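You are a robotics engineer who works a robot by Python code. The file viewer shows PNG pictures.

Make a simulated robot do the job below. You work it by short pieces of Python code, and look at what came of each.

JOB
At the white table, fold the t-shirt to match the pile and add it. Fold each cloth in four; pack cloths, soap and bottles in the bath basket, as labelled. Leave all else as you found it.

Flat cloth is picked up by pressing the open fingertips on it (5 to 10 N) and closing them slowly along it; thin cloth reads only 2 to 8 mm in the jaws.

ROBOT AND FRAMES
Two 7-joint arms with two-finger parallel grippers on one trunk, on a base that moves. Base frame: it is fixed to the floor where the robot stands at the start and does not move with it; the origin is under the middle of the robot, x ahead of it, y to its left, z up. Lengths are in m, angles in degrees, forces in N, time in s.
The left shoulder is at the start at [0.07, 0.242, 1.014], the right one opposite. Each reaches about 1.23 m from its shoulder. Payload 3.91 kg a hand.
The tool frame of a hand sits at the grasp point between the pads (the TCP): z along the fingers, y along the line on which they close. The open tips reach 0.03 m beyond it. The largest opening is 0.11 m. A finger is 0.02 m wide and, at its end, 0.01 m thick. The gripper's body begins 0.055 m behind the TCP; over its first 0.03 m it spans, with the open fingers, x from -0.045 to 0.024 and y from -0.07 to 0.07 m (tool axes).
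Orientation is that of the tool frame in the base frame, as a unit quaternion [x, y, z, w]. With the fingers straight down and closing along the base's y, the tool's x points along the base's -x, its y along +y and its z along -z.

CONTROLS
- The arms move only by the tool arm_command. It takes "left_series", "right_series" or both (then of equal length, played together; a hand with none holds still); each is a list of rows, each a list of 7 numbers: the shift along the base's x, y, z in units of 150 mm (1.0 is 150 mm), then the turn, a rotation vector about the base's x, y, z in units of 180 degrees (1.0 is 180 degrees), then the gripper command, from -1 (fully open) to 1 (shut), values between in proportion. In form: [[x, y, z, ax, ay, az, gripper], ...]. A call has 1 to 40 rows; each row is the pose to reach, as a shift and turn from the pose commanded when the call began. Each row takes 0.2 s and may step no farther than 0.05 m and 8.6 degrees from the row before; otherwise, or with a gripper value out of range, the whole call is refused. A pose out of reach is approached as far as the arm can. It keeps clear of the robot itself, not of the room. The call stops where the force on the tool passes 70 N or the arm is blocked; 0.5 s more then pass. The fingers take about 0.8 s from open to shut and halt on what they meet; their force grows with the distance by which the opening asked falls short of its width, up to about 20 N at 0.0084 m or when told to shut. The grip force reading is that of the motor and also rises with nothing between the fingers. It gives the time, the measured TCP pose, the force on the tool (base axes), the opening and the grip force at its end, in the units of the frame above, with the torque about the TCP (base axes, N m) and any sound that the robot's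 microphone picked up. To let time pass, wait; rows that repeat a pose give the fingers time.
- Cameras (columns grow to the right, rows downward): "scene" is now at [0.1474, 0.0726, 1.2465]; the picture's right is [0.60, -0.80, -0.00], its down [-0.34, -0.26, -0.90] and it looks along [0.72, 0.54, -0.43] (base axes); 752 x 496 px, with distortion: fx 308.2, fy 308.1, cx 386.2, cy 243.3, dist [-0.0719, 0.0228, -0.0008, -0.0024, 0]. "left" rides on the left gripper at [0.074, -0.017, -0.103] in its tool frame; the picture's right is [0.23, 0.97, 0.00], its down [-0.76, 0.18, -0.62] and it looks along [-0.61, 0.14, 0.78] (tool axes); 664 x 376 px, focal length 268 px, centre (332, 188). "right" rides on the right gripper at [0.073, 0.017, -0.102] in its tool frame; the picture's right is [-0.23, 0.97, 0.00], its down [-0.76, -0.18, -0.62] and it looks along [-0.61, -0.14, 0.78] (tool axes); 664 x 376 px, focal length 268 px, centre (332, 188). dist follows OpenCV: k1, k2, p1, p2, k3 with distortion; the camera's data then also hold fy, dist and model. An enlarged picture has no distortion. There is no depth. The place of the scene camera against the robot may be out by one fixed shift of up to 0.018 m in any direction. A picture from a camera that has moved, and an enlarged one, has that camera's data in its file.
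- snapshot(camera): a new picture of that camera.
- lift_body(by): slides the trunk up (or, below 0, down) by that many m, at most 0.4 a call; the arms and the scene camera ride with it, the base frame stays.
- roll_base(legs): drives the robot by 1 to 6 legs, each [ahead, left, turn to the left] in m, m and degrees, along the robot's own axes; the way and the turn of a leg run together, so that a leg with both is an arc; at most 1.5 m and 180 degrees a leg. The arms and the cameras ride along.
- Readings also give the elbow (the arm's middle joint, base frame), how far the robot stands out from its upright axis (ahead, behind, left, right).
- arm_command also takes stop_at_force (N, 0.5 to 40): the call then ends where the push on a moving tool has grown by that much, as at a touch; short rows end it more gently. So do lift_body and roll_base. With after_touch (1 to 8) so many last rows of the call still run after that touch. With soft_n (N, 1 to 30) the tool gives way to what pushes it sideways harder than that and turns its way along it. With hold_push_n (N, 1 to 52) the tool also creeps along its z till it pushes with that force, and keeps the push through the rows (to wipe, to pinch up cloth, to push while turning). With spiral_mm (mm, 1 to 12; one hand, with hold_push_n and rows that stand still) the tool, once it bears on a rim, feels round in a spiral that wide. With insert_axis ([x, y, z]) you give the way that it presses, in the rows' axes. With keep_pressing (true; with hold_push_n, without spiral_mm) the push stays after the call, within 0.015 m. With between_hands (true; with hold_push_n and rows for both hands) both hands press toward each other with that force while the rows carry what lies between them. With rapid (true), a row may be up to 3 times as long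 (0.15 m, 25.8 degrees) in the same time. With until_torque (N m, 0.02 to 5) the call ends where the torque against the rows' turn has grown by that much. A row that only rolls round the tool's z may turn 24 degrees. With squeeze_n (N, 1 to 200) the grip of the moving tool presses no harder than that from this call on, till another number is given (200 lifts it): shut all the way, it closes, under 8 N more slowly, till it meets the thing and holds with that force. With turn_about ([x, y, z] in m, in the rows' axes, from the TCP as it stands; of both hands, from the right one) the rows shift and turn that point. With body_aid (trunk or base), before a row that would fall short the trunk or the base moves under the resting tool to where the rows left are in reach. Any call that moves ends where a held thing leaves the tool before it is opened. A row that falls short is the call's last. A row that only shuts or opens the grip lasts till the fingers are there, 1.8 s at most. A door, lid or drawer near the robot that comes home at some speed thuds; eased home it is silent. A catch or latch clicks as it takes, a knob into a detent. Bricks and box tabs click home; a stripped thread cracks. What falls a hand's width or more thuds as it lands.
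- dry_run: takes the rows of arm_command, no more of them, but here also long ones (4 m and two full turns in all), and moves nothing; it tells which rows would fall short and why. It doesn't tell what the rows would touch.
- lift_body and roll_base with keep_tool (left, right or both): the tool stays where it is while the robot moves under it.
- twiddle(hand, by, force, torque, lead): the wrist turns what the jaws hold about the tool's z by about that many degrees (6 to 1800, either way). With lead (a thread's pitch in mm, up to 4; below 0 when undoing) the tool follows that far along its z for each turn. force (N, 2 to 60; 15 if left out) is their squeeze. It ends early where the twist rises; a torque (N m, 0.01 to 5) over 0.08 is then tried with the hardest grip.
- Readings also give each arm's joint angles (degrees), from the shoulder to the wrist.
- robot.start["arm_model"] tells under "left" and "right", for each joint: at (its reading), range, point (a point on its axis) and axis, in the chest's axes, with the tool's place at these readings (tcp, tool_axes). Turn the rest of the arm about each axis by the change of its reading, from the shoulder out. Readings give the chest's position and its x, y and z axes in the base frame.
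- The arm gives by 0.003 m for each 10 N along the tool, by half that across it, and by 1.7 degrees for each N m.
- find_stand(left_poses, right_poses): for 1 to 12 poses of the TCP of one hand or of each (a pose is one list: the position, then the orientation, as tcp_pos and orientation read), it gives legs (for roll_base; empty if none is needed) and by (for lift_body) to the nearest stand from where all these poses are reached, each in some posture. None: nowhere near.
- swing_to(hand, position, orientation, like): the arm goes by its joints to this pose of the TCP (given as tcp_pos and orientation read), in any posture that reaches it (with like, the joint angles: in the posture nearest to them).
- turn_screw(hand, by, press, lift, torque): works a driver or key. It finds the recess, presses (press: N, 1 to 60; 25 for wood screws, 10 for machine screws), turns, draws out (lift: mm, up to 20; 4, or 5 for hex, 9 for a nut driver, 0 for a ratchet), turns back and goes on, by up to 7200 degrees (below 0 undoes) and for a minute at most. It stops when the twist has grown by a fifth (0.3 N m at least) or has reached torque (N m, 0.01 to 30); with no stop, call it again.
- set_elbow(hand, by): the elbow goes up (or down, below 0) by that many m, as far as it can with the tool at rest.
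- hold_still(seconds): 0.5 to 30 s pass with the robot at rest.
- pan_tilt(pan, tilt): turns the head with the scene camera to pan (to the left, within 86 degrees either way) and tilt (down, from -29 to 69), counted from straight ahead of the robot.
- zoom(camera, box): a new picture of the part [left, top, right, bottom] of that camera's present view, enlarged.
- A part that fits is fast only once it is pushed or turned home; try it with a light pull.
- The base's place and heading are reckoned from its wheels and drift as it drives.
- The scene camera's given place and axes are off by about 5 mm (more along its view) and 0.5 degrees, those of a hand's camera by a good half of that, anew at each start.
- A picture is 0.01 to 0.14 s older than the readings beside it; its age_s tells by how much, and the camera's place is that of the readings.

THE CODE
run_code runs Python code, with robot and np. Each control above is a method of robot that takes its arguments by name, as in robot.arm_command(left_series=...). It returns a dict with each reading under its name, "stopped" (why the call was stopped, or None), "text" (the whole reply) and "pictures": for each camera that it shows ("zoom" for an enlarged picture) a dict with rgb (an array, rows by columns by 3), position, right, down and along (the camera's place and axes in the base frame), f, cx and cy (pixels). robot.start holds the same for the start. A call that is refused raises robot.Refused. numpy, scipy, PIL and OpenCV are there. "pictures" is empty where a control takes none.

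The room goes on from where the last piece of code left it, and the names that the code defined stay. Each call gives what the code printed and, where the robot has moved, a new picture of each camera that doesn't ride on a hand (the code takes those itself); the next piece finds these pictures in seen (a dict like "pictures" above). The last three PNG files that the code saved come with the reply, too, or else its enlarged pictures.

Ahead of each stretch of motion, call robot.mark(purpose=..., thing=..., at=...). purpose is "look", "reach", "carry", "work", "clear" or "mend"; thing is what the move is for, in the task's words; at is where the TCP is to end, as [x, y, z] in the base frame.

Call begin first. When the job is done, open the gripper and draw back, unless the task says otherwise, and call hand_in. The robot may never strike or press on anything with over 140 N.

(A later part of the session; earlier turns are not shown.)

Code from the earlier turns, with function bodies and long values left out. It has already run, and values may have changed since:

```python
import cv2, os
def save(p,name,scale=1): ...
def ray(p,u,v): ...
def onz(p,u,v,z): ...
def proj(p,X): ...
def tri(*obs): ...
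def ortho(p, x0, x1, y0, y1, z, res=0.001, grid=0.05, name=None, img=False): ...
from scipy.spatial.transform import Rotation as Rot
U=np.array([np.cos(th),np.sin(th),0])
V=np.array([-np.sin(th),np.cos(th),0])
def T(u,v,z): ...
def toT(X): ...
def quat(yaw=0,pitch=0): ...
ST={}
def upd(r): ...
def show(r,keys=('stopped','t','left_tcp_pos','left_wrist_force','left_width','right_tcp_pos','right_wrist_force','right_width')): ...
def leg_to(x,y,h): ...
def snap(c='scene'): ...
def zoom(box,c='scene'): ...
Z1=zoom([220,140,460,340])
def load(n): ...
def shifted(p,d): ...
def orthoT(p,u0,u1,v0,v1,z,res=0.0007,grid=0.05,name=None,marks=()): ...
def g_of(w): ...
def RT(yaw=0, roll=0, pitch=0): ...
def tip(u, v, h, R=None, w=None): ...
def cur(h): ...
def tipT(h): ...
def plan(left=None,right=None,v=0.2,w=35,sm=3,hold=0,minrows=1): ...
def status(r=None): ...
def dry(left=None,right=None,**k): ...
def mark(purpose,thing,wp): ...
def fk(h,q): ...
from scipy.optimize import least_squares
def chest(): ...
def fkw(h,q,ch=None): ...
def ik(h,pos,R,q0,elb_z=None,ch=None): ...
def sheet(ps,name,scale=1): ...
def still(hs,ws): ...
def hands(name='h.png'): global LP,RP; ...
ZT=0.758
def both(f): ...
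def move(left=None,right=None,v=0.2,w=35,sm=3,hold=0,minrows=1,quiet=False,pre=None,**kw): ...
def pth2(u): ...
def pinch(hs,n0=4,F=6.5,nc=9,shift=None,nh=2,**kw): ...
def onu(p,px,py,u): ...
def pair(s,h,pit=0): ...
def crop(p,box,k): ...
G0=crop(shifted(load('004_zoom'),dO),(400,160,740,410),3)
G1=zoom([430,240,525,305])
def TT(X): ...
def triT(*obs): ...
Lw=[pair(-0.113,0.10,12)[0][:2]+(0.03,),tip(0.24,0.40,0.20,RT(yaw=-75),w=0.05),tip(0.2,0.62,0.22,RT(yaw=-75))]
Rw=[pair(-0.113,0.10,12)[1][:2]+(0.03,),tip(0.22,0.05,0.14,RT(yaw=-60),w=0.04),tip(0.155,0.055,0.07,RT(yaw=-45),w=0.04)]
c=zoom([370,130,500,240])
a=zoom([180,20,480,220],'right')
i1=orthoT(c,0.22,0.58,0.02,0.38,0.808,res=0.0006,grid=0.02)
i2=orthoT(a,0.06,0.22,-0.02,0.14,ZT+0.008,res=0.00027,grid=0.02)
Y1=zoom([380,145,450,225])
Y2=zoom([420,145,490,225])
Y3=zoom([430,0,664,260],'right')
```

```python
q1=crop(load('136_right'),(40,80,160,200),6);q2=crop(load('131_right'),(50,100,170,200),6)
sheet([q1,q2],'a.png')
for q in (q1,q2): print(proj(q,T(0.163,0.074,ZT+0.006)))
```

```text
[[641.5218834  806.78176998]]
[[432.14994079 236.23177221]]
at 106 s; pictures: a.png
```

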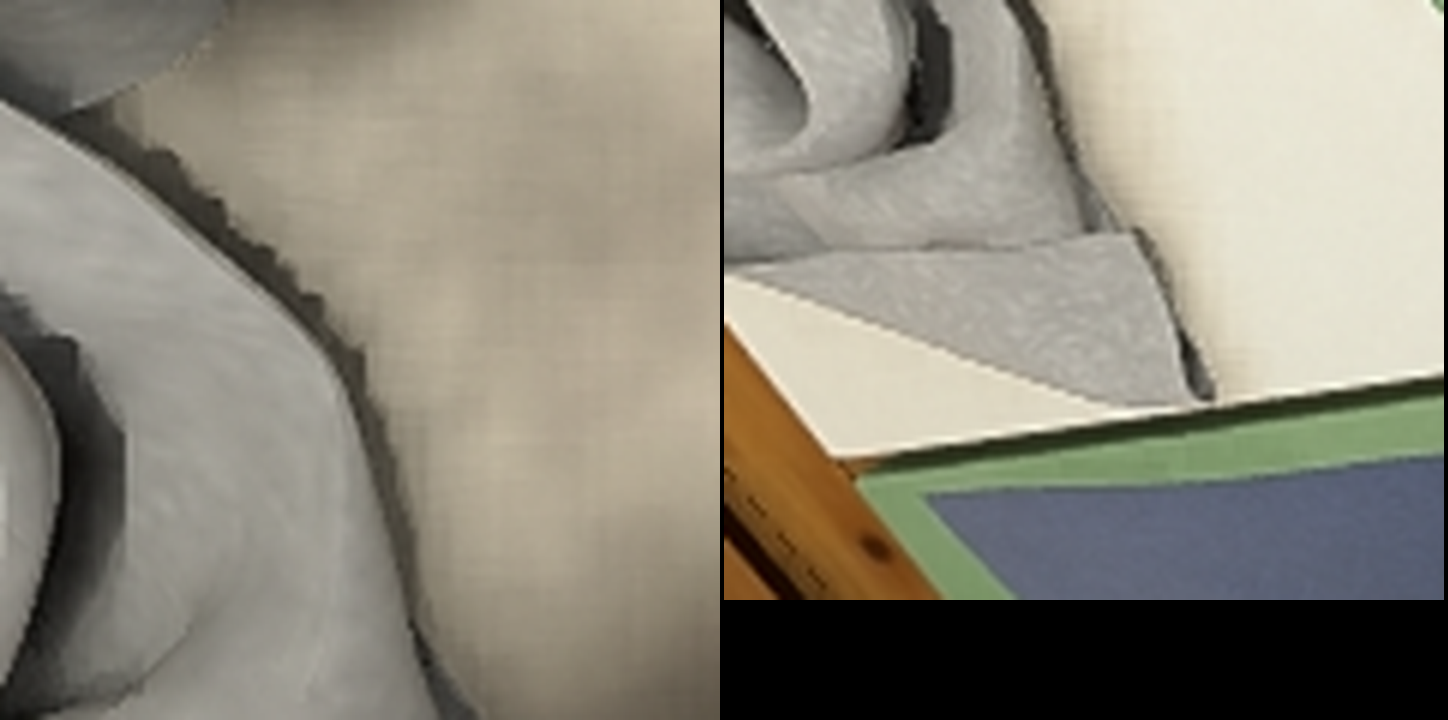

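```python
print('A',triT((a,577/1.5,192/1.5),(q2,1133-724,234)))
print('fold',triT((a,435/1.5,335/1.5),(q2,1187-724,398)))
print('cross',triT((a,530/1.5,157/1.5),(q2,1085-724,234)))
X=tri((a,577/1.5,192/1.5),(q2,1133-724,234))[0]
print(proj(G1,X)*1.5,(717,95))
```

```text
A (array([0.1619, 0.0766, 0.0116]), [0.0005, 0.0005])
fold (array([0.1503, 0.0268, 0.0148]), [0.002, 0.002])
cross (array([0.1477, 0.0778, 0.0106]), [0.001, 0.001])
[[671.30980239  76.93610421]] (717, 95)
at 106 s; pictures: none, as the robot has not moved
```

```python
def RD(yaw,tilt=0,d=None):
    # yaw as in RT; fingers lean toward table direction d=(du,dv) by tilt
    R=RT(yaw=yaw)
    if tilt:
        dd=d[0]*U+d[1]*V; dd=dd/np.linalg.norm(dd)
        R=Rot.from_rotvec(np.cross([0,0,-1],dd)*np.radians(tilt))*R
    return R
din=np.array([-0.75,-0.66])
RA=RD(-48,6,din); print(RA.apply([0,1,0])@U,RA.apply([0,1,0])@V,RA.apply([0,0,1])@U)
cA=np.array([0.162,0.0766])+din*(0.022-0.017)
mark('reach','grey cloth',tip(cA[0],cA[1],0.004,RA))
r=move(None,[tip(cA[0],cA[1],0.03,RA,w=0.034),tip(cA[0],cA[1],0.012,RA)],v=[0.1,0.06],sm=2)
b1=zoom([200,40,460,200],'right')
r=pinch(['right'],n0=4,F=5.5,nc=7,shift=(din[0]*U+din[1]*V)*0.008,nh=2)
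b2=zoom([200,40,460,200],'right');sheet([b1,b2],'a.png')
```

```text
0.7390326047337371 0.66551185210444 -0.0784709302781912
left tip [0.1997 0.6205 0.2184] F [-0.3, -0.1, 0.1] w 0.05 gf 0.1 q [69.4, 55.1, -81.1, 130.2, 75.7, -91.3, -1.3] elb [0.02 1.09 1.2 ]
right tip [0.1588 0.0727 0.0118] F [-0.5, 1.1, 0.7] w 0.0338 gf 0.0 q [57.1, 66.6, -91.8, 121.8, -117.8, 76.1, -71.8] elb [-0.09 -0.3   1.18]
left tip [0.1997 0.6204 0.2182] F [0.1, -0.1, 0.1] w 0.05 gf 0.0 q [69.4, 55.1, -81.1, 130.1, 75.7, -91.3, -1.3] elb [0.02 1.09 1.2 ]
right tip [0.1529 0.0682 0.0049] F [-0.8, 0.6, 7.3] w 0.0014 gf 20.1 q [56.4, 67.0, -92.0, 121.6, -118.2, 75.6, -72.2] elb [-0.09 -0.3   1.18]
at 111 s; pictures: scene, a.png
```

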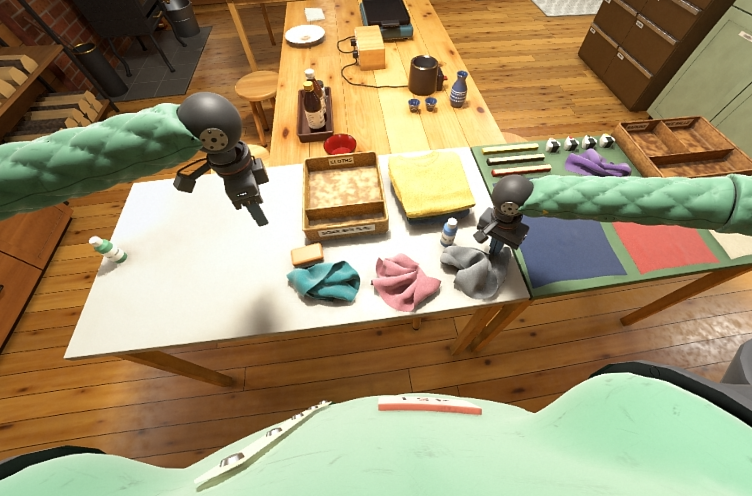

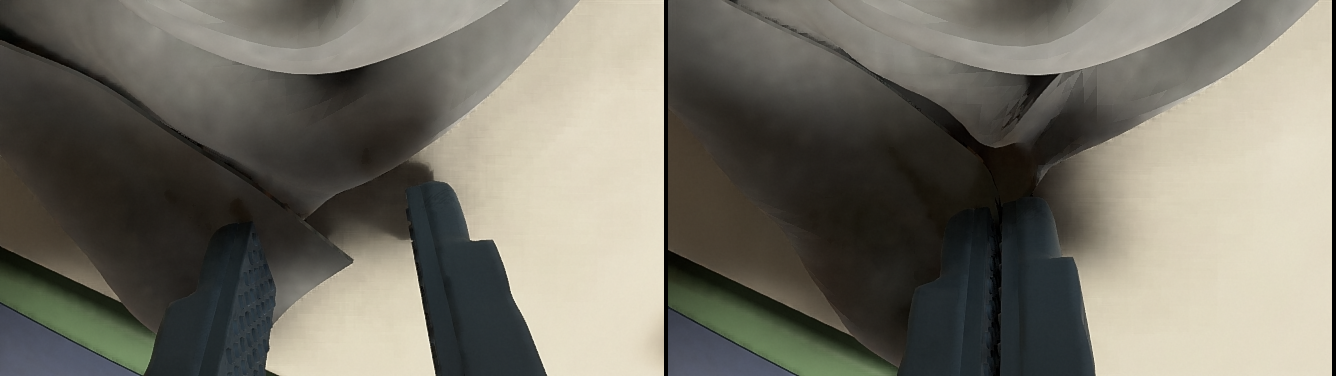

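```python
mark('carry','grey cloth',tip(0.2,0.1,0.47))
r=move(None,[tip(0.15,0.066,0.03,RD(-48)),tip(0.125,0.07,0.12,RD(-55))],v=[0.05,0.12])
b2=zoom([150,0,510,220],'right');c=zoom([425,190,545,310]);sheet([b2,c],'a.png')
```

```text
left tip [0.1999 0.62   0.2182] F [-0.1, 0.1, -0.2] w 0.05 gf 0.0 q [69.4, 55.0, -81.1, 130.1, 75.7, -91.3, -1.4] elb [0.02 1.09 1.2 ]
right tip [0.1242 0.0686 0.1181] F [-0.1, 1.3, 0.3] w 0.0014 gf 19.9 q [59.0, 76.0, -85.8, 133.7, -114.2, 76.4, -64.1] elb [-0.15 -0.33  1.23]
at 114 s; pictures: scene, a.png
```

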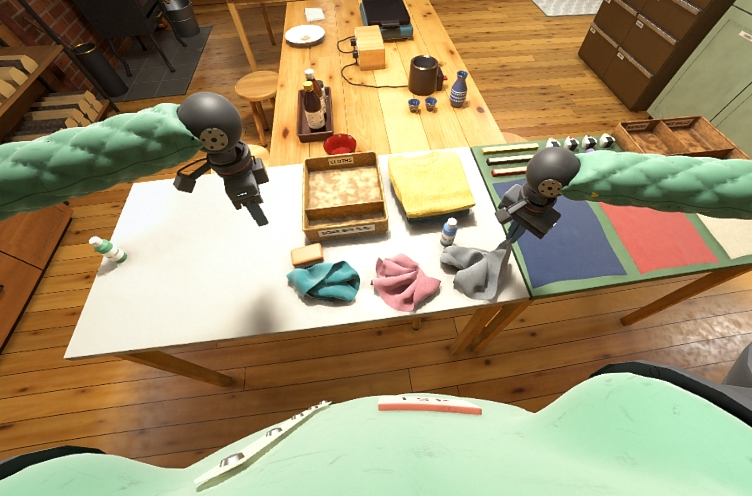

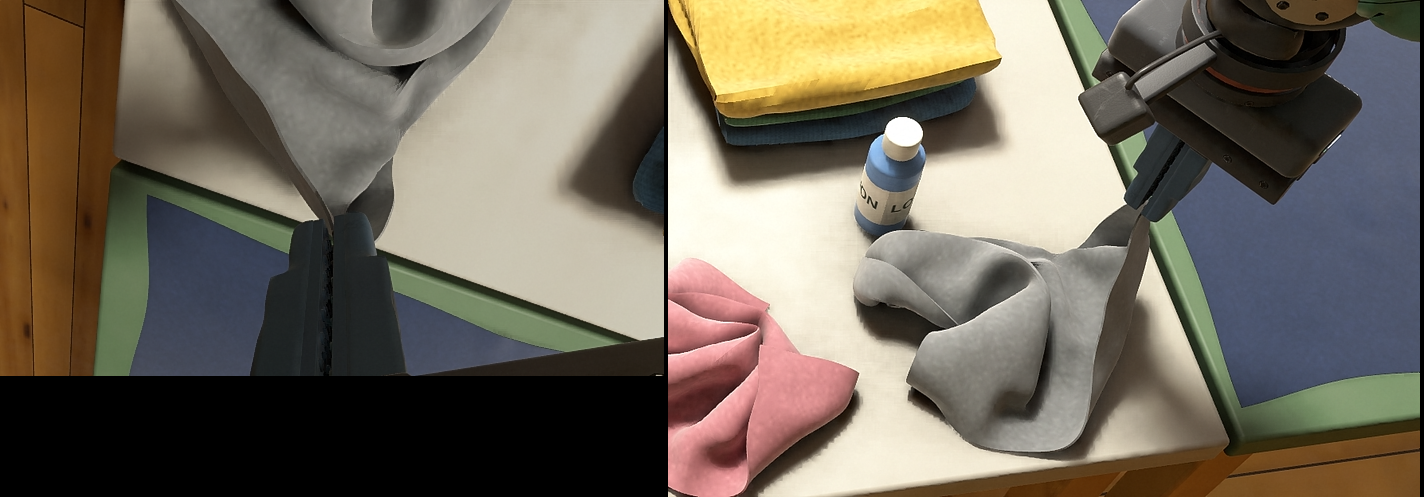

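```python
Rw=[tip(0.125,0.07,0.30,RD(-70)),tip(0.17,0.10,0.47,RD(-90))]
dry(None,Rw)
r=move(None,Rw,v=0.15,sm=4)
c=zoom([400,40,640,310]);save(c,'a.png',1.5)
```

```text
12 rows: every row is in reach
STOPPED stopped in row 16 (right hand): the held thing left the tool; the commanded pose is now the measured one
left tip [0.1998 0.6201 0.2183] F [-0.1, -0.1, 0.2] w 0.05 gf 0.2 q [69.5, 55.1, -81.1, 130.2, 75.8, -91.4, -1.3] elb [0.02 1.09 1.2 ]
right tip [0.17   0.0997 0.4669] F [-0.3, 2.1, 0.6] w 0.0 gf 14.0 q [86.8, 70.5, -67.5, 132.9, -77.5, 104.7, -26.2] elb [-0.08 -0.32  1.31]
at 117 s; pictures: scene, a.png
```

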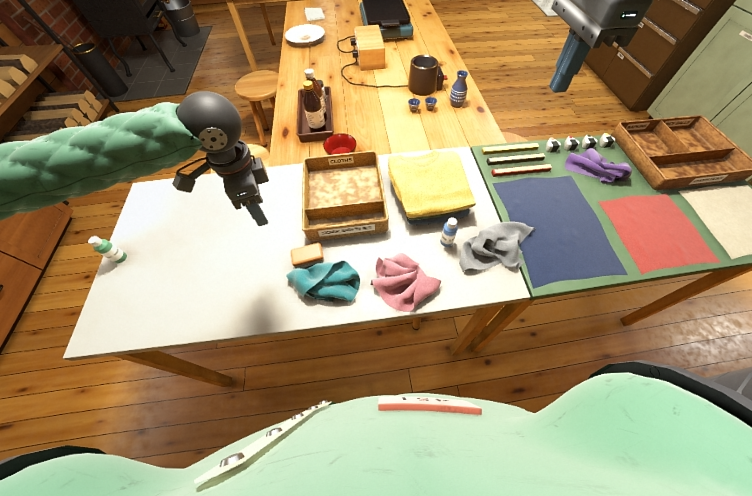

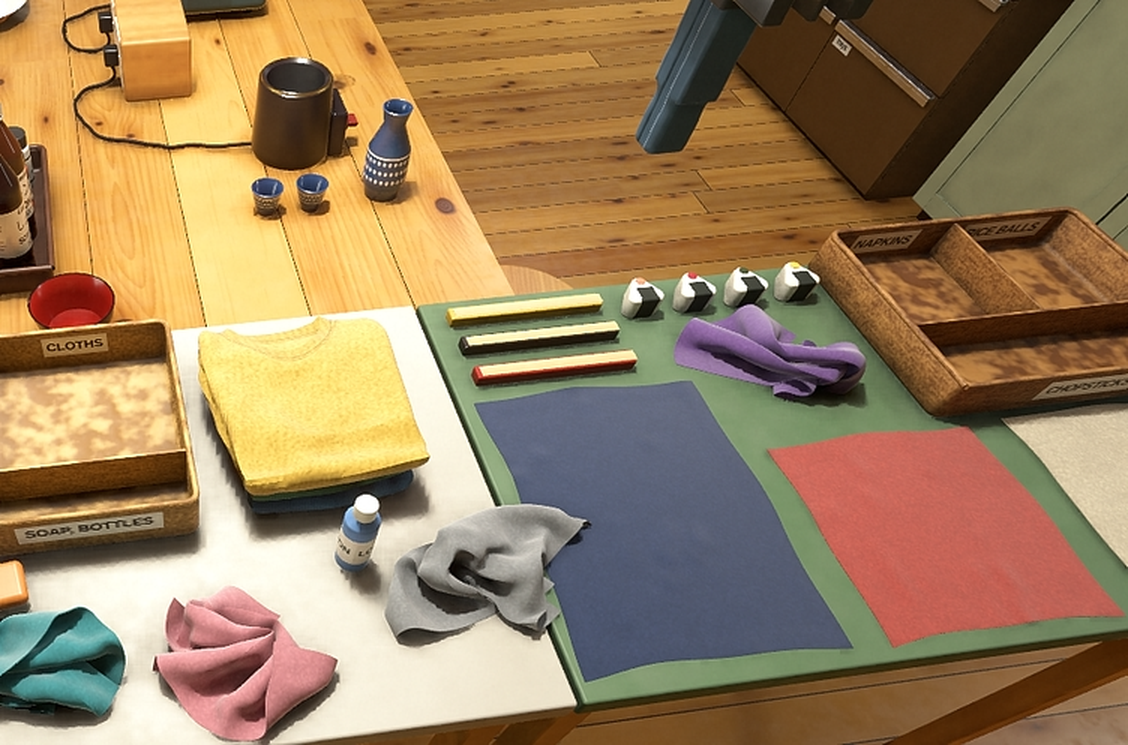

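```python
G1=zoom([450,212,545,282]);save(G1,'a.png',2)
hands()
```

```text
at 117 s; pictures: a.png, h.png
```

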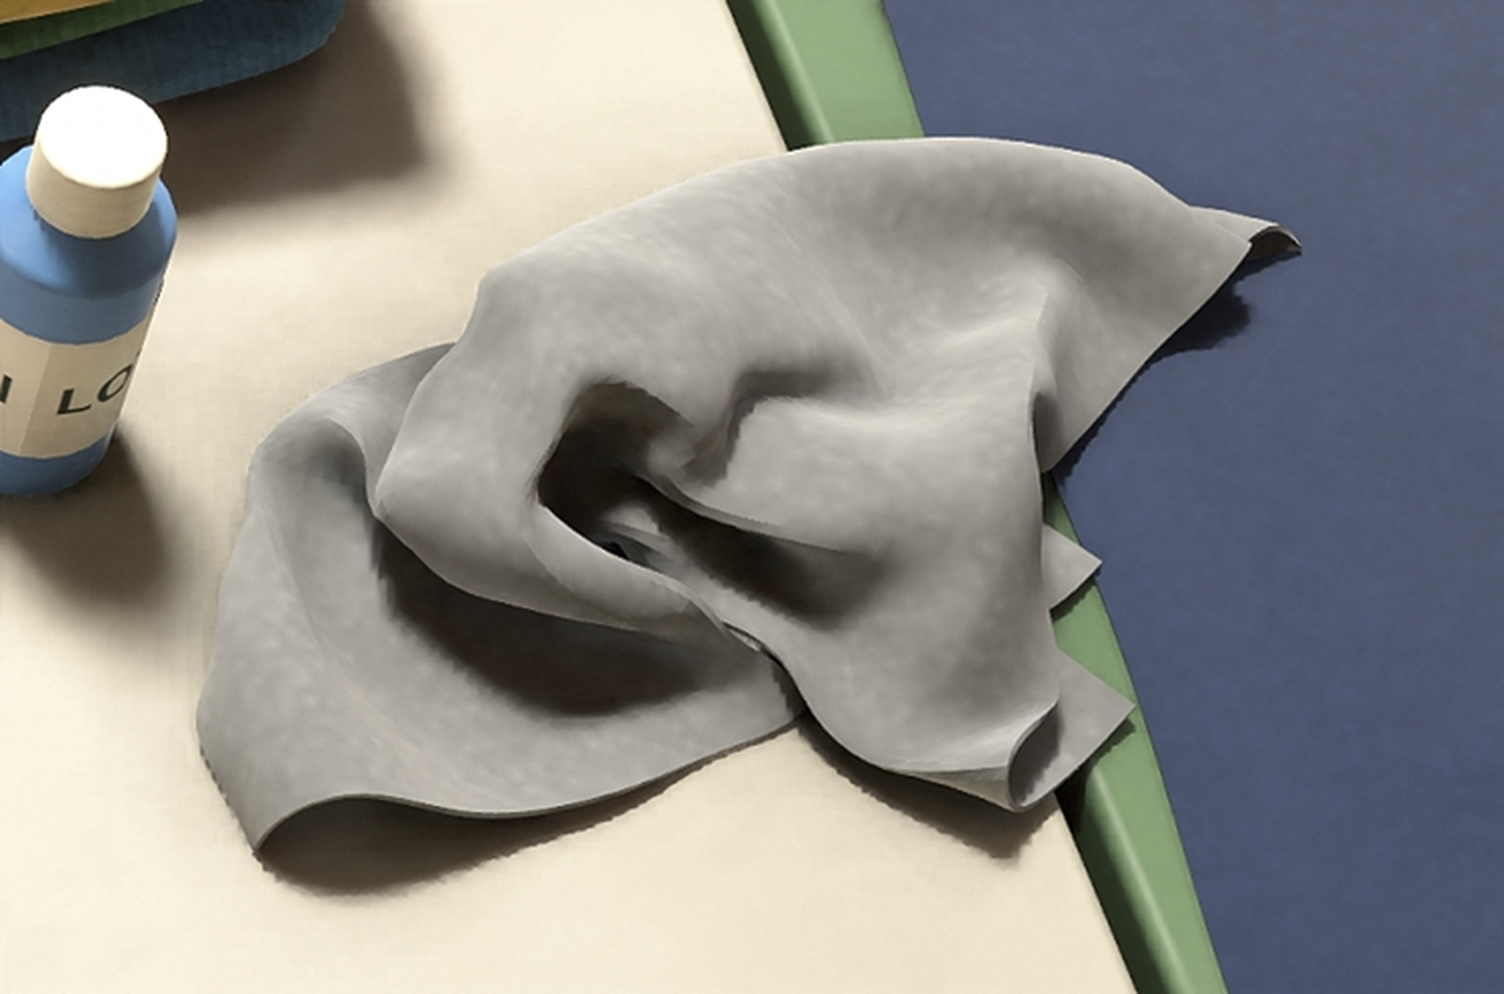

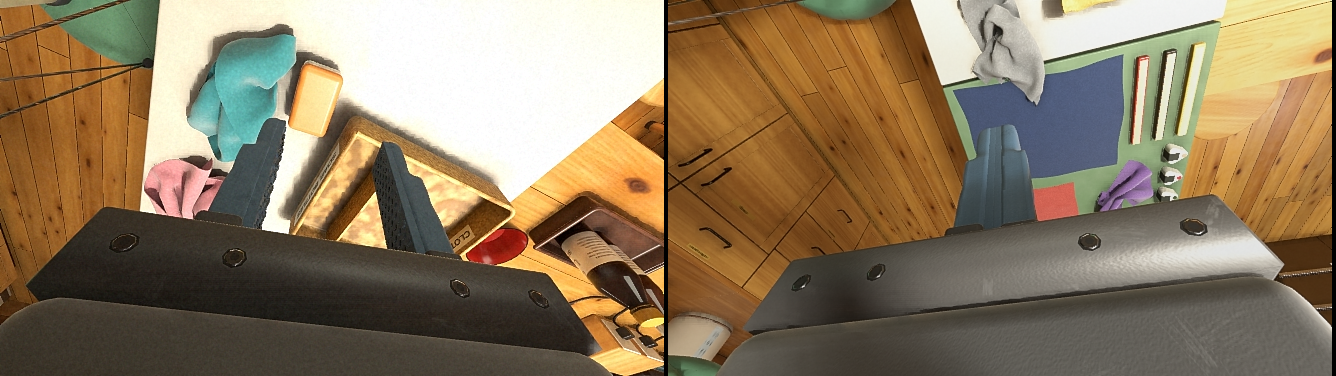

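```python
G2=zoom([260,0,420,110],'right');save(G2,'a.png',2)
F1=zoom([530,45,610,105]);F2=zoom([225,185,290,235])
def fingerpts(h):
    p,R=cur(h);w=ST[h+'_width']
    return np.array([p+R.apply([x,s*y,0.03]) for s in(1,-1) for x in(-0.01,0.01) for y in (w/2,w/2+0.01)])
def draw(p,X,col=(255,0,0)):
    im=np.ascontiguousarray(p['rgb'].copy())
    for uv in proj(p,X): cv2.circle(im,(int(round(uv[0])),int(round(uv[1]))),3,col,-1)
    return im
sheet([draw(F1,fingerpts('right')),draw(F2,fingerpts('left'))],'b.png')
sheet([draw(RP,fingerpts('right')),draw(LP,fingerpts('left'))],'c.png')
```

```text
at 117 s; pictures: a.png, b.png, c.png
```

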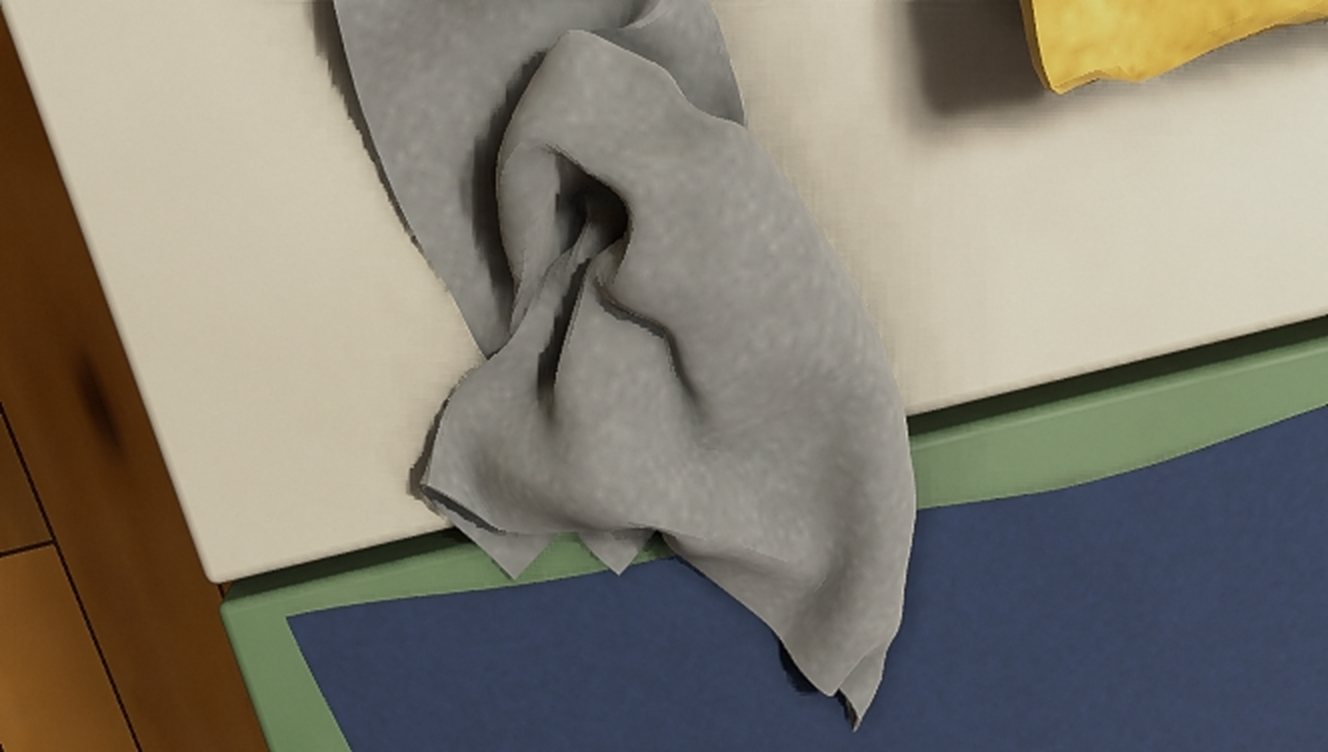

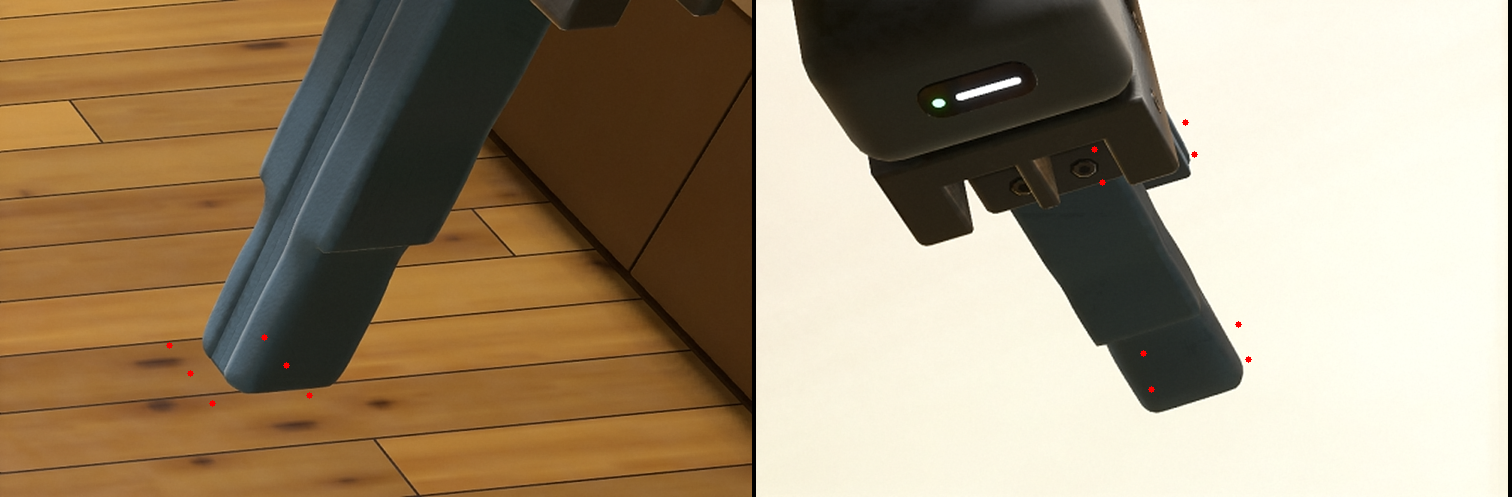

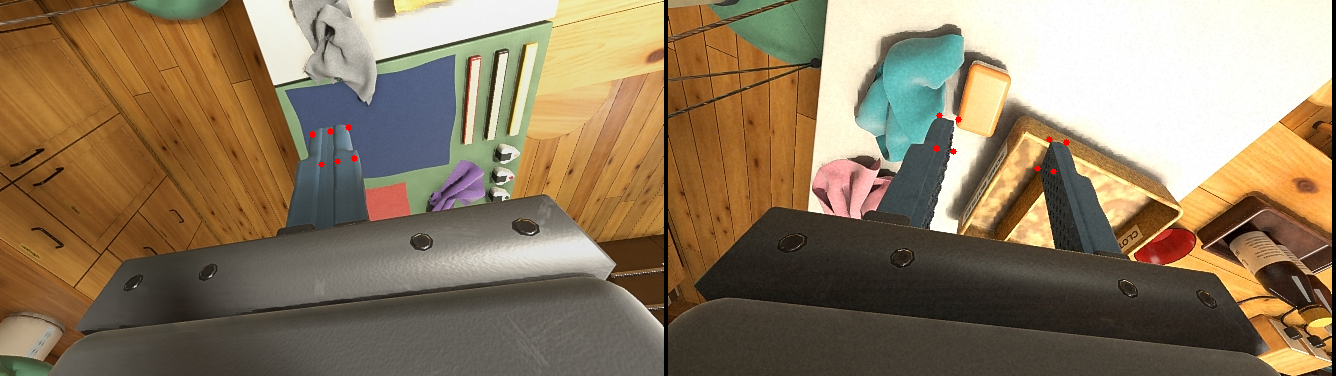

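```python
XA=T(0.1619,0.0766,0.758+0.0116)
ZT=0.760
def nearedge(h):
    p,R=cur(h);w=ST[h+'_width']
    c=[p+R.apply([0,s*(w/2+0.009),0.029]) for s in(1,-1)]
    return min(c,key=lambda x:x@U)
CAL=[(F1,(286,388),nearedge('right'),2),(F2,(1199-756,400),nearedge('left'),2),(load('144_zoom'),(717/1.5,95/1.5),XA,1)]
for a_,b_ in [((1133,708),(514,578)),((1100,565),(619,574))]:
    CAL.append((G1,(a_[0]/2,a_[1]/2),onz(G2,b_[0]/2,b_[1]/2,0.764),0.7))
# first stand: shirt features from the hand cameras (table-frame reads off the maps, on the shirt's plane)
files=sorted(f[:-5] for f in os.listdir('pics') if f.endswith('json'));print(files[24:48])
```

```text
['032_scene', '036_scene', '037_left', '038_right', '039_scene', '041_left', '042_right', '043_scene', '045_scene', '047_left', '048_right', '049_scene', '050_zoom', '051_zoom', '052_zoom', '054_left', '055_right', '056_zoom', '057_scene', '059_left', '060_right', '061_zoom', '062_scene', '063_zoom']
at 117 s; pictures: none, as the robot has not moved
```

```python
Lq=load('037_left');Rq=load('038_right');Sq=load('039_scene')
# Z1 was taken at the same stand: collar tips, sleeve tip, table corner in the left hand camera
for (a_,b_,z) in [((346,71),(553/2,239/2),0.763),((432,63),(388/2,206/2),0.763),((167,158),(915/2,143/2),0.763),((171,71),(835/2,331/2),0.760)]:
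    CAL.append((Z1,a_,onz(Lq,*b_,z),0.7))
R47=load('048_right')
CAL.append((Z1,(596,398),onz(R47,860-668,138,0.763),1))
def corr(p,x):
    q=dict(p);B=np.array([p['right'],p['down'],p['along']]);B2=Rot.from_rotvec(x[:3]).as_matrix()@B
    q['right'],q['down'],q['along']=B2;q['position']=np.array(p['position'])+x[3:]@B;return q
def resid(x,raw=False):
    e=[]
    for p,uv,X,w in CAL:
        o,d=ray(corr(p,x),*uv);D=X-o;r=D-(D@d)*d;e.append(r*1000*(1 if raw else w))
    return np.array(e) if raw else np.concatenate(e+[x[:3]/0.009*1.5,x[3:]/0.01*1.5])
print(resid(np.zeros(6),True).round(1))
s=least_squares(resid,np.zeros(6));XC=s.x;print(np.degrees(XC[:3]),XC[3:]);print(resid(XC,True).round(1))
```

```text
[[ 1.2  3.8 -1.4]
 [ 5.4  0.5  3.9]
 [ 5.  10.2 -0.7]
 [ 8.1 10.4 -0.5]
 [ 9.2 10.4  0.5]
 [ 4.3  5.2  6. ]
 [ 5.1  5.3  6.1]
 [ 4.8  5.5  7. ]
 [ 1.1  7.4  5.9]
 [ 0.  14.1 -1.8]]
[-0.14946028  0.73044688 -0.32974049] [ 0.0041663  -0.00374878  0.00675455]
[[ 0.2 -0.4  0.7]
 [ 0.5 -1.5 -0.5]
 [ 0.1  1.  -0.3]
 [ 2.6  0.5  1.3]
 [ 4.   0.4  2.3]
 [ 0.9 -1.1  0.6]
 [ 2.1 -1.6  1.9]
 [ 0.1  0.1  0.1]
 [-2.9  1.9 -1.7]
 [-6.1  6.5 -3.1]]
at 117 s; pictures: none, as the robot has not moved
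```

```python
CAL=CAL[:-1];s=least_squares(resid,np.zeros(6));XC=s.x;print(np.degrees(XC[:3]),XC[3:]);print(resid(XC,True).round(1))
def snap(c='scene'):
    p=robot.snapshot(camera=c)['pictures'][c]; return corr(p,XC) if c=='scene' else p
def zoom(box,c='scene'):
    p=robot.zoom(camera=c,box=[float(b) for b in box])['pictures']['zoom']; return corr(p,XC) if c=='scene' else p
G1c=corr(G1,XC)
for n,a_,b_ in [('Atip',(1301,250),(857,731)),('Ashoulder',(1251,241),(833,696)),('B',(1133,708),(514,578)),('C',(1100,565),(619,574)),('roll',(1012,808),(424,487)),('lobe',(378,497),(570,32)),('crease',(882,392),(700,425))]:
    print(n,triT((G1c,a_[0]/2,a_[1]/2),(G2,b_[0]/2,b_[1]/2)))
print(TT(onz(G1c,258/2,852/2,ZT+0.003)))
orthoT(G2,0.02,0.30,-0.12,0.18,ZT+0.015,res=0.0004,grid=0.02,name='a.png');
```

```text
[-0.2105147   0.84869024 -0.1501163 ] [ 0.00690597 -0.00384332  0.00773342]
[[-0.1 -0.3  0.1]
 [ 0.2 -0.2  0. ]
 [-1.5  1.4 -1.4]
 [ 0.7  0.8  0.1]
 [ 2.2  0.6  1.1]
 [ 0.6 -1.2  0.2]
 [ 1.6 -1.8  1.3]
 [ 0.1  0.5  0.4]
 [-2.8  1.7 -1.6]]
Atip (array([ 0.2127, -0.0784, -0.0031]), [0.0001, 0.0001])
Ashoulder (array([ 0.206 , -0.0579,  0.0139]), [0.0002, 0.0002])
B (array([ 0.1132, -0.0023,  0.003 ]), [0.0004, 0.0004])
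C (array([ 0.1458, -0.0094, -0.0004]), [0.0004, 0.0004])
roll (array([0.0937, 0.0311, 0.0085]), [0.001, 0.001])
lobe (array([0.1652, 0.1348, 0.0261]), [0.0005, 0.0005])
crease (array([0.1789, 0.0315, 0.0199]), [0.0022, 0.0022])
[0.1059 0.1686 0.003 ]
at 117 s; pictures: a.png
```

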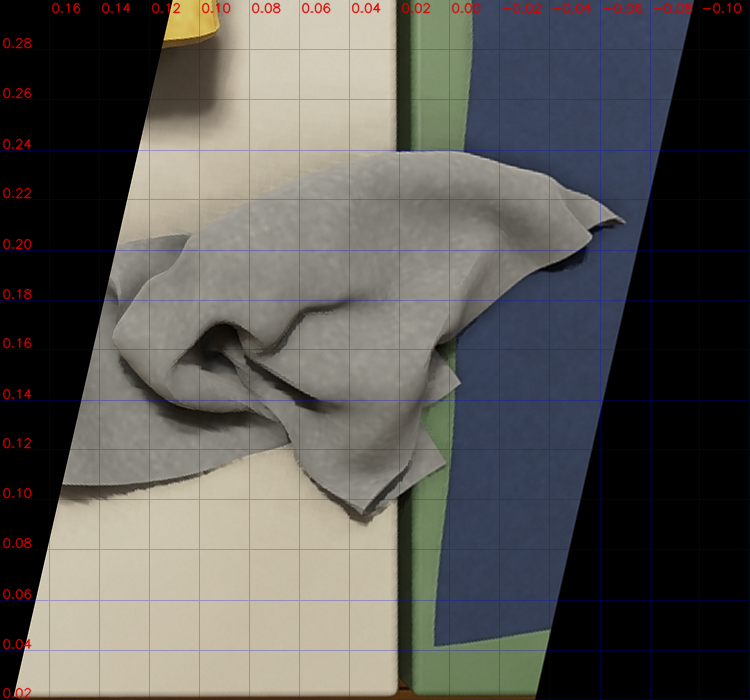

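```python
RA=RD(-90)
mark('mend','grey cloth',tip(0.218,0.045,0.005,RA))
r=move(None,[tip(0.21,0.05,0.12,RA,w=0.058),tip(0.218,0.045,0.045,RA),tip(0.218,0.045,0.012,RA)],v=[0.25,0.15,0.06],sm=3)
b1=zoom([200,40,460,200],'right')
r=pinch(['right'],n0=3,F=5,nc=7,shift=0.003*U,nh=2)
b2=zoom([200,40,460,200],'right');sheet([b1,b2],'a.png')
```

```text
left tip [0.1998 0.62   0.2162] F [-0.2, 0.0, 0.0] w 0.05 gf 0.0 q [69.5, 55.1, -81.1, 130.2, 75.7, -91.4, -1.3] elb [0.02 1.09 1.2 ]
right tip [0.2176 0.0453 0.0118] F [-0.5, 1.7, 1.2] w 0.0576 gf 0.0 q [56.1, 67.8, -87.4, 116.2, -115.4, 70.1, -36.9] elb [-0.1  -0.3   1.18]
left tip [0.1998 0.6201 0.2162] F [-0.3, 0.1, 0.1] w 0.05 gf 0.1 q [69.4, 55.1, -81.1, 130.2, 75.7, -91.3, -1.3] elb [0.02 1.09 1.2 ]
right tip [0.2202 0.0453 0.0018] F [-0.4, 0.3, 5.4] w 0.0025 gf 13.9 q [55.4, 67.1, -87.5, 115.3, -116.4, 69.5, -36.7] elb [-0.09 -0.3   1.18]
at 124 s; pictures: scene, a.png
```

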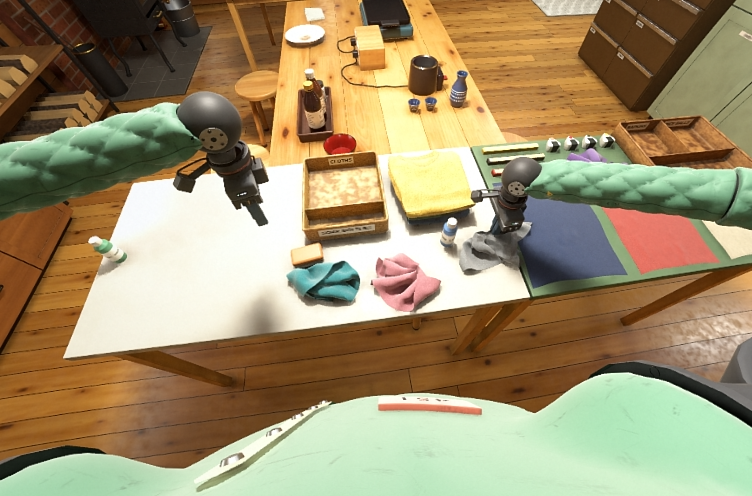

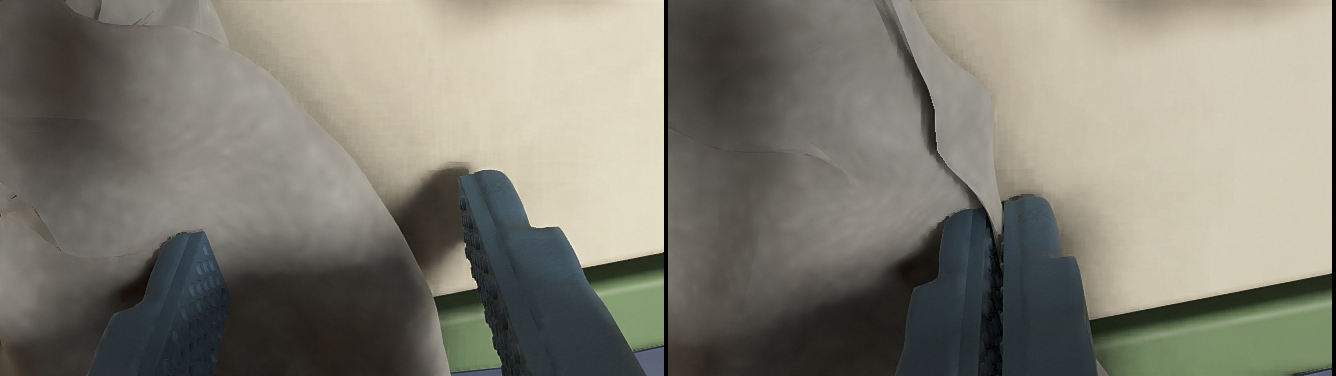

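```python
mark('carry','grey cloth',tip(0.2,0.1,0.43))
r=move(None,[tip(0.215,0.045,0.03,RA),tip(0.16,0.06,0.22,RA),tip(0.17,0.08,0.42,RA)],v=[0.06,0.14,0.14],sm=4)
c=zoom([430,60,630,290]);save(c,'a.png',1.5)
```

```text
left tip [0.1998 0.62   0.2163] F [-0.1, 0.0, 0.2] w 0.05 gf 0.0 q [69.5, 55.1, -81.0, 130.2, 75.9, -91.4, -1.3] elb [0.02 1.09 1.2 ]
right tip [0.1702 0.0799 0.4189] F [-0.4, 1.6, 0.1] w 0.0025 gf 13.9 q [81.5, 73.6, -67.9, 133.8, -82.3, 101.5, -29.3] elb [-0.11 -0.33  1.3 ]
at 129 s; pictures: scene, a.png
```

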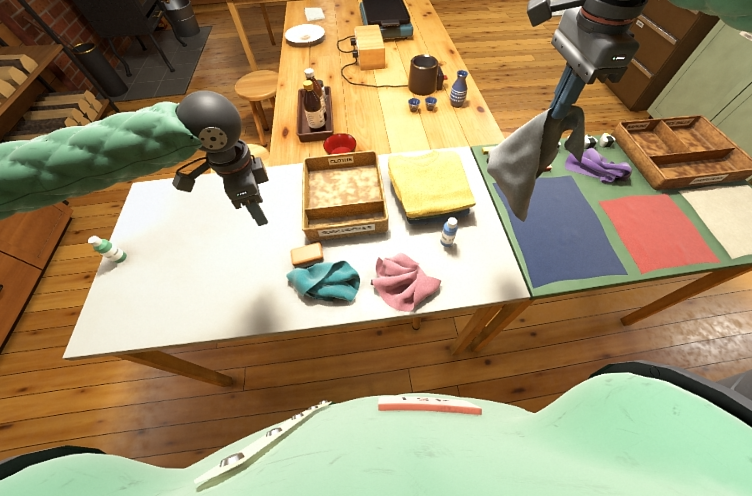

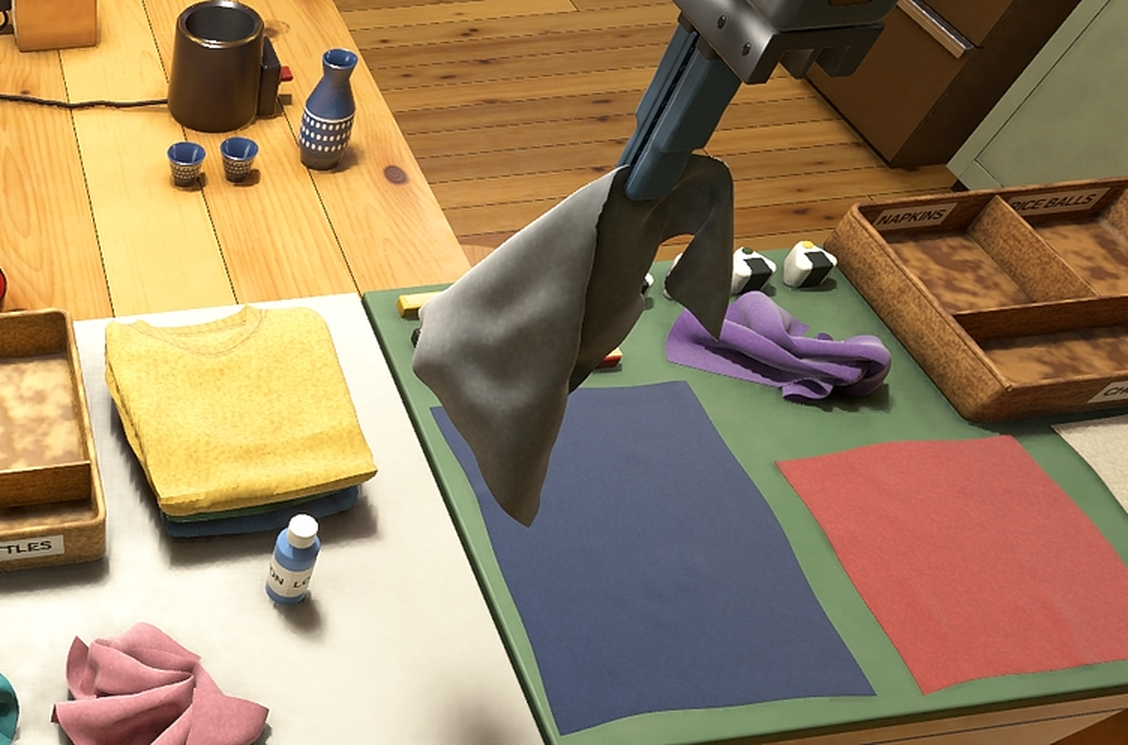

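```python
g=T(-0.40,0.70,0);lg=leg_to(g[0],g[1],11.0);print(lg)
mark('carry','grey cloth',tip(0.24,0.76,0.42))
r=upd(robot.roll_base(legs=[lg]));status(r);print(toT(list(ST['robot x, y, heading'][:2])+[0]))
c0=zoom([450,70,620,250])
Rw=[tip(0.24,0.74,0.42,RD(-90))]
Lw=[tip(0.24,0.97,0.25,RT(yaw=-90,roll=-50),w=0.05)]
dry(Lw,Rw)
save(c0,'a.png',1.5)
```

```text
[-0.03346940976499494, 0.27872969966594574, -0.1999999999999993]
left tip [0.1679 0.8878 0.2165] F [-0.2, 0.1, -0.2] w 0.05 gf 0.1 q [69.5, 55.0, -81.0, 130.2, 75.9, -91.4, -1.3] elb [-0.01  1.36  1.2 ]
right tip [0.1338 0.3477 0.4179] F [-0.4, 1.5, 0.6] w 0.0025 gf 13.7 q [81.5, 73.6, -67.9, 133.8, -82.3, 101.5, -29.3] elb [-0.15 -0.06  1.3 ]
[-0.39873512  0.69285571  0.        ]
13 rows: every row is in reach
at 132 s; pictures: scene, a.png
```

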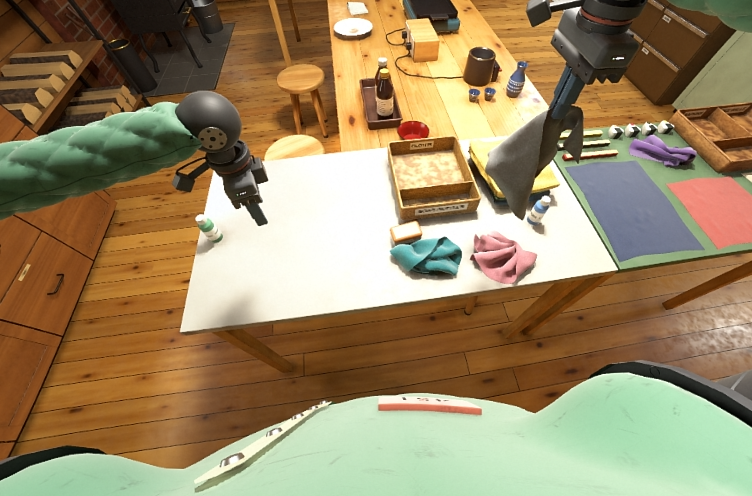

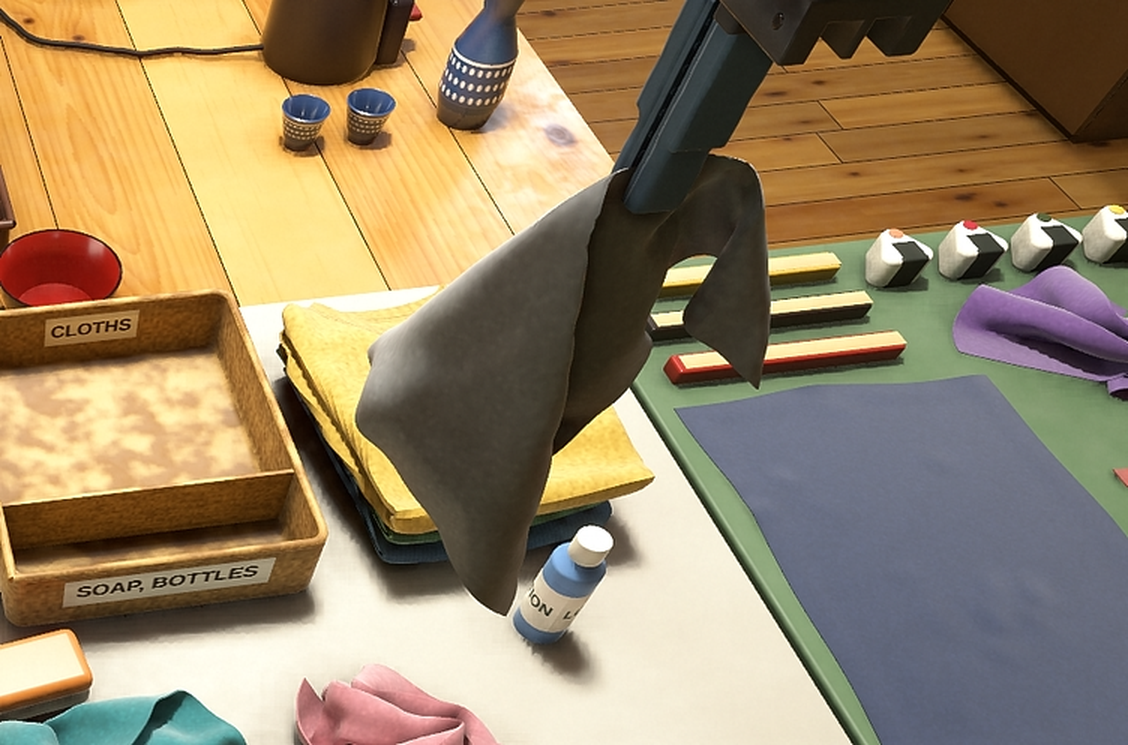

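```python
Rw=[tip(0.24,0.72,0.44,RD(-90))]
Lw=[tip(0.24,0.95,0.27,RT(yaw=-90,roll=-60),w=0.05)]
dry(Lw,Rw,v=0.16)
mark('reach','grey cloth',Lw[-1])
r=move(Lw,Rw,v=0.16,sm=5,hold=3)
hands();c=zoom([270,40,450,240]);save(c,'a.png',1.5)
```

```text
15 rows: every row is in reach
left tip [0.2404 0.9509 0.2699] F [-0.3, -0.5, -0.2] w 0.05 gf 0.1 q [50.7, 71.9, -63.0, 115.5, 130.1, -51.8, -71.0] elb [-0.17  1.44  1.2 ]
right tip [0.2401 0.7213 0.4405] F [-0.4, 1.3, 0.3] w 0.0025 gf 14.1 q [93.6, 28.3, -80.9, 113.9, -83.3, 98.4, -3.9] elb [0.16 0.23 1.35]
at 139 s; pictures: scene, h.png, a.png
```

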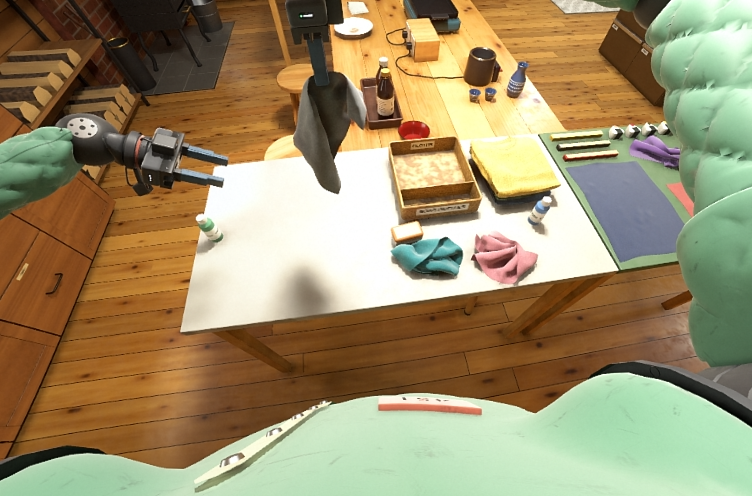

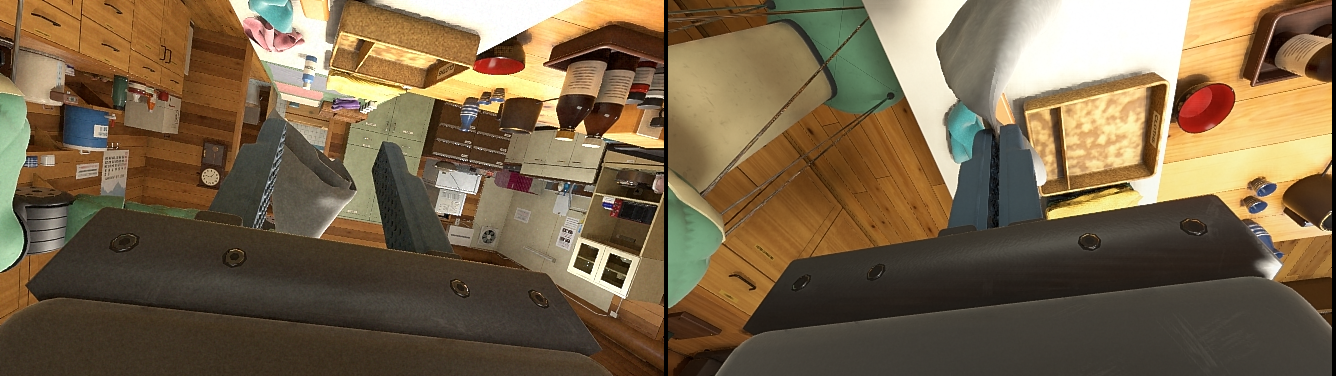

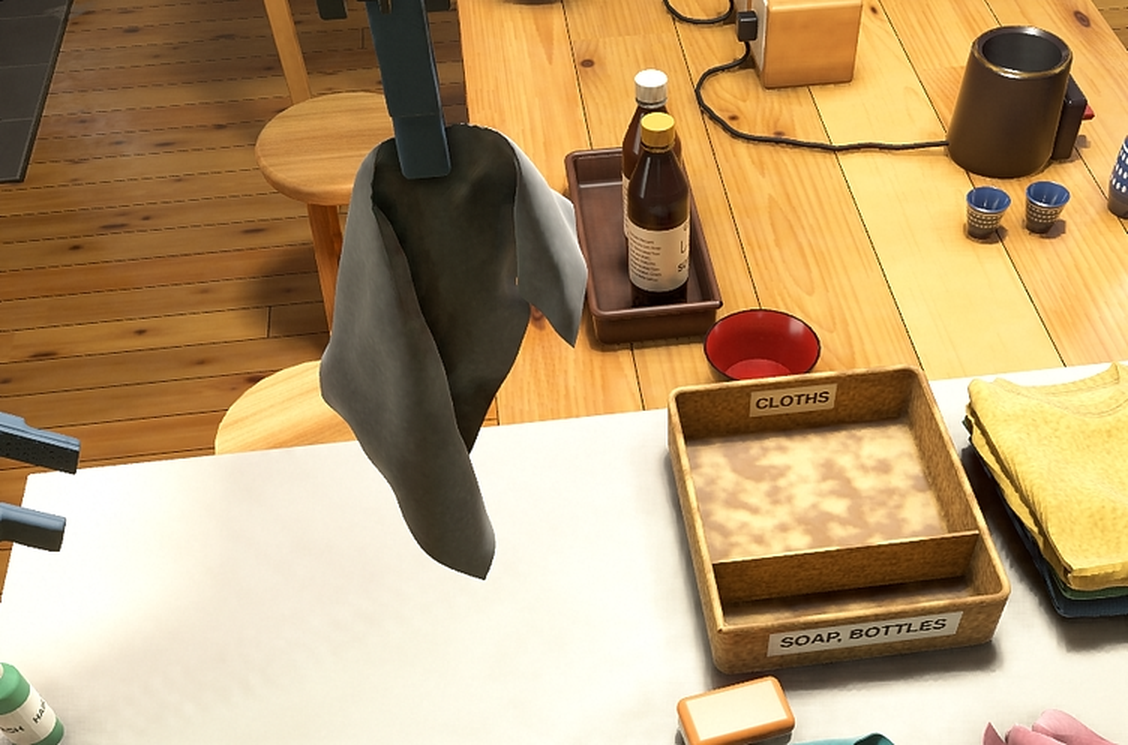

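```python
def rot180(p):
    q=dict(p);q['rgb']=np.ascontiguousarray(p['rgb'][::-1,::-1]);H,W=p['rgb'].shape[:2]
    q['right']=-np.array(p['right']);q['down']=-np.array(p['down']);q['cx']=W-1-p['cx'];q['cy']=H-1-p['cy'];return q
def bright(p,g=0.6):
    q=dict(p);q['rgb']=(255*(p['rgb']/255.)**g).astype(np.uint8);return q
H1=rot180(zoom([230,90,400,250],'left'));save(bright(H1),'a.png',2)
H2=zoom([240,0,420,200],'right');save(H2,'b.png',1.5)
H0=zoom([285,60,385,200]);save(bright(H0),'c.png',2)
```

```text
at 140 s; pictures: a.png, b.png, c.png
```

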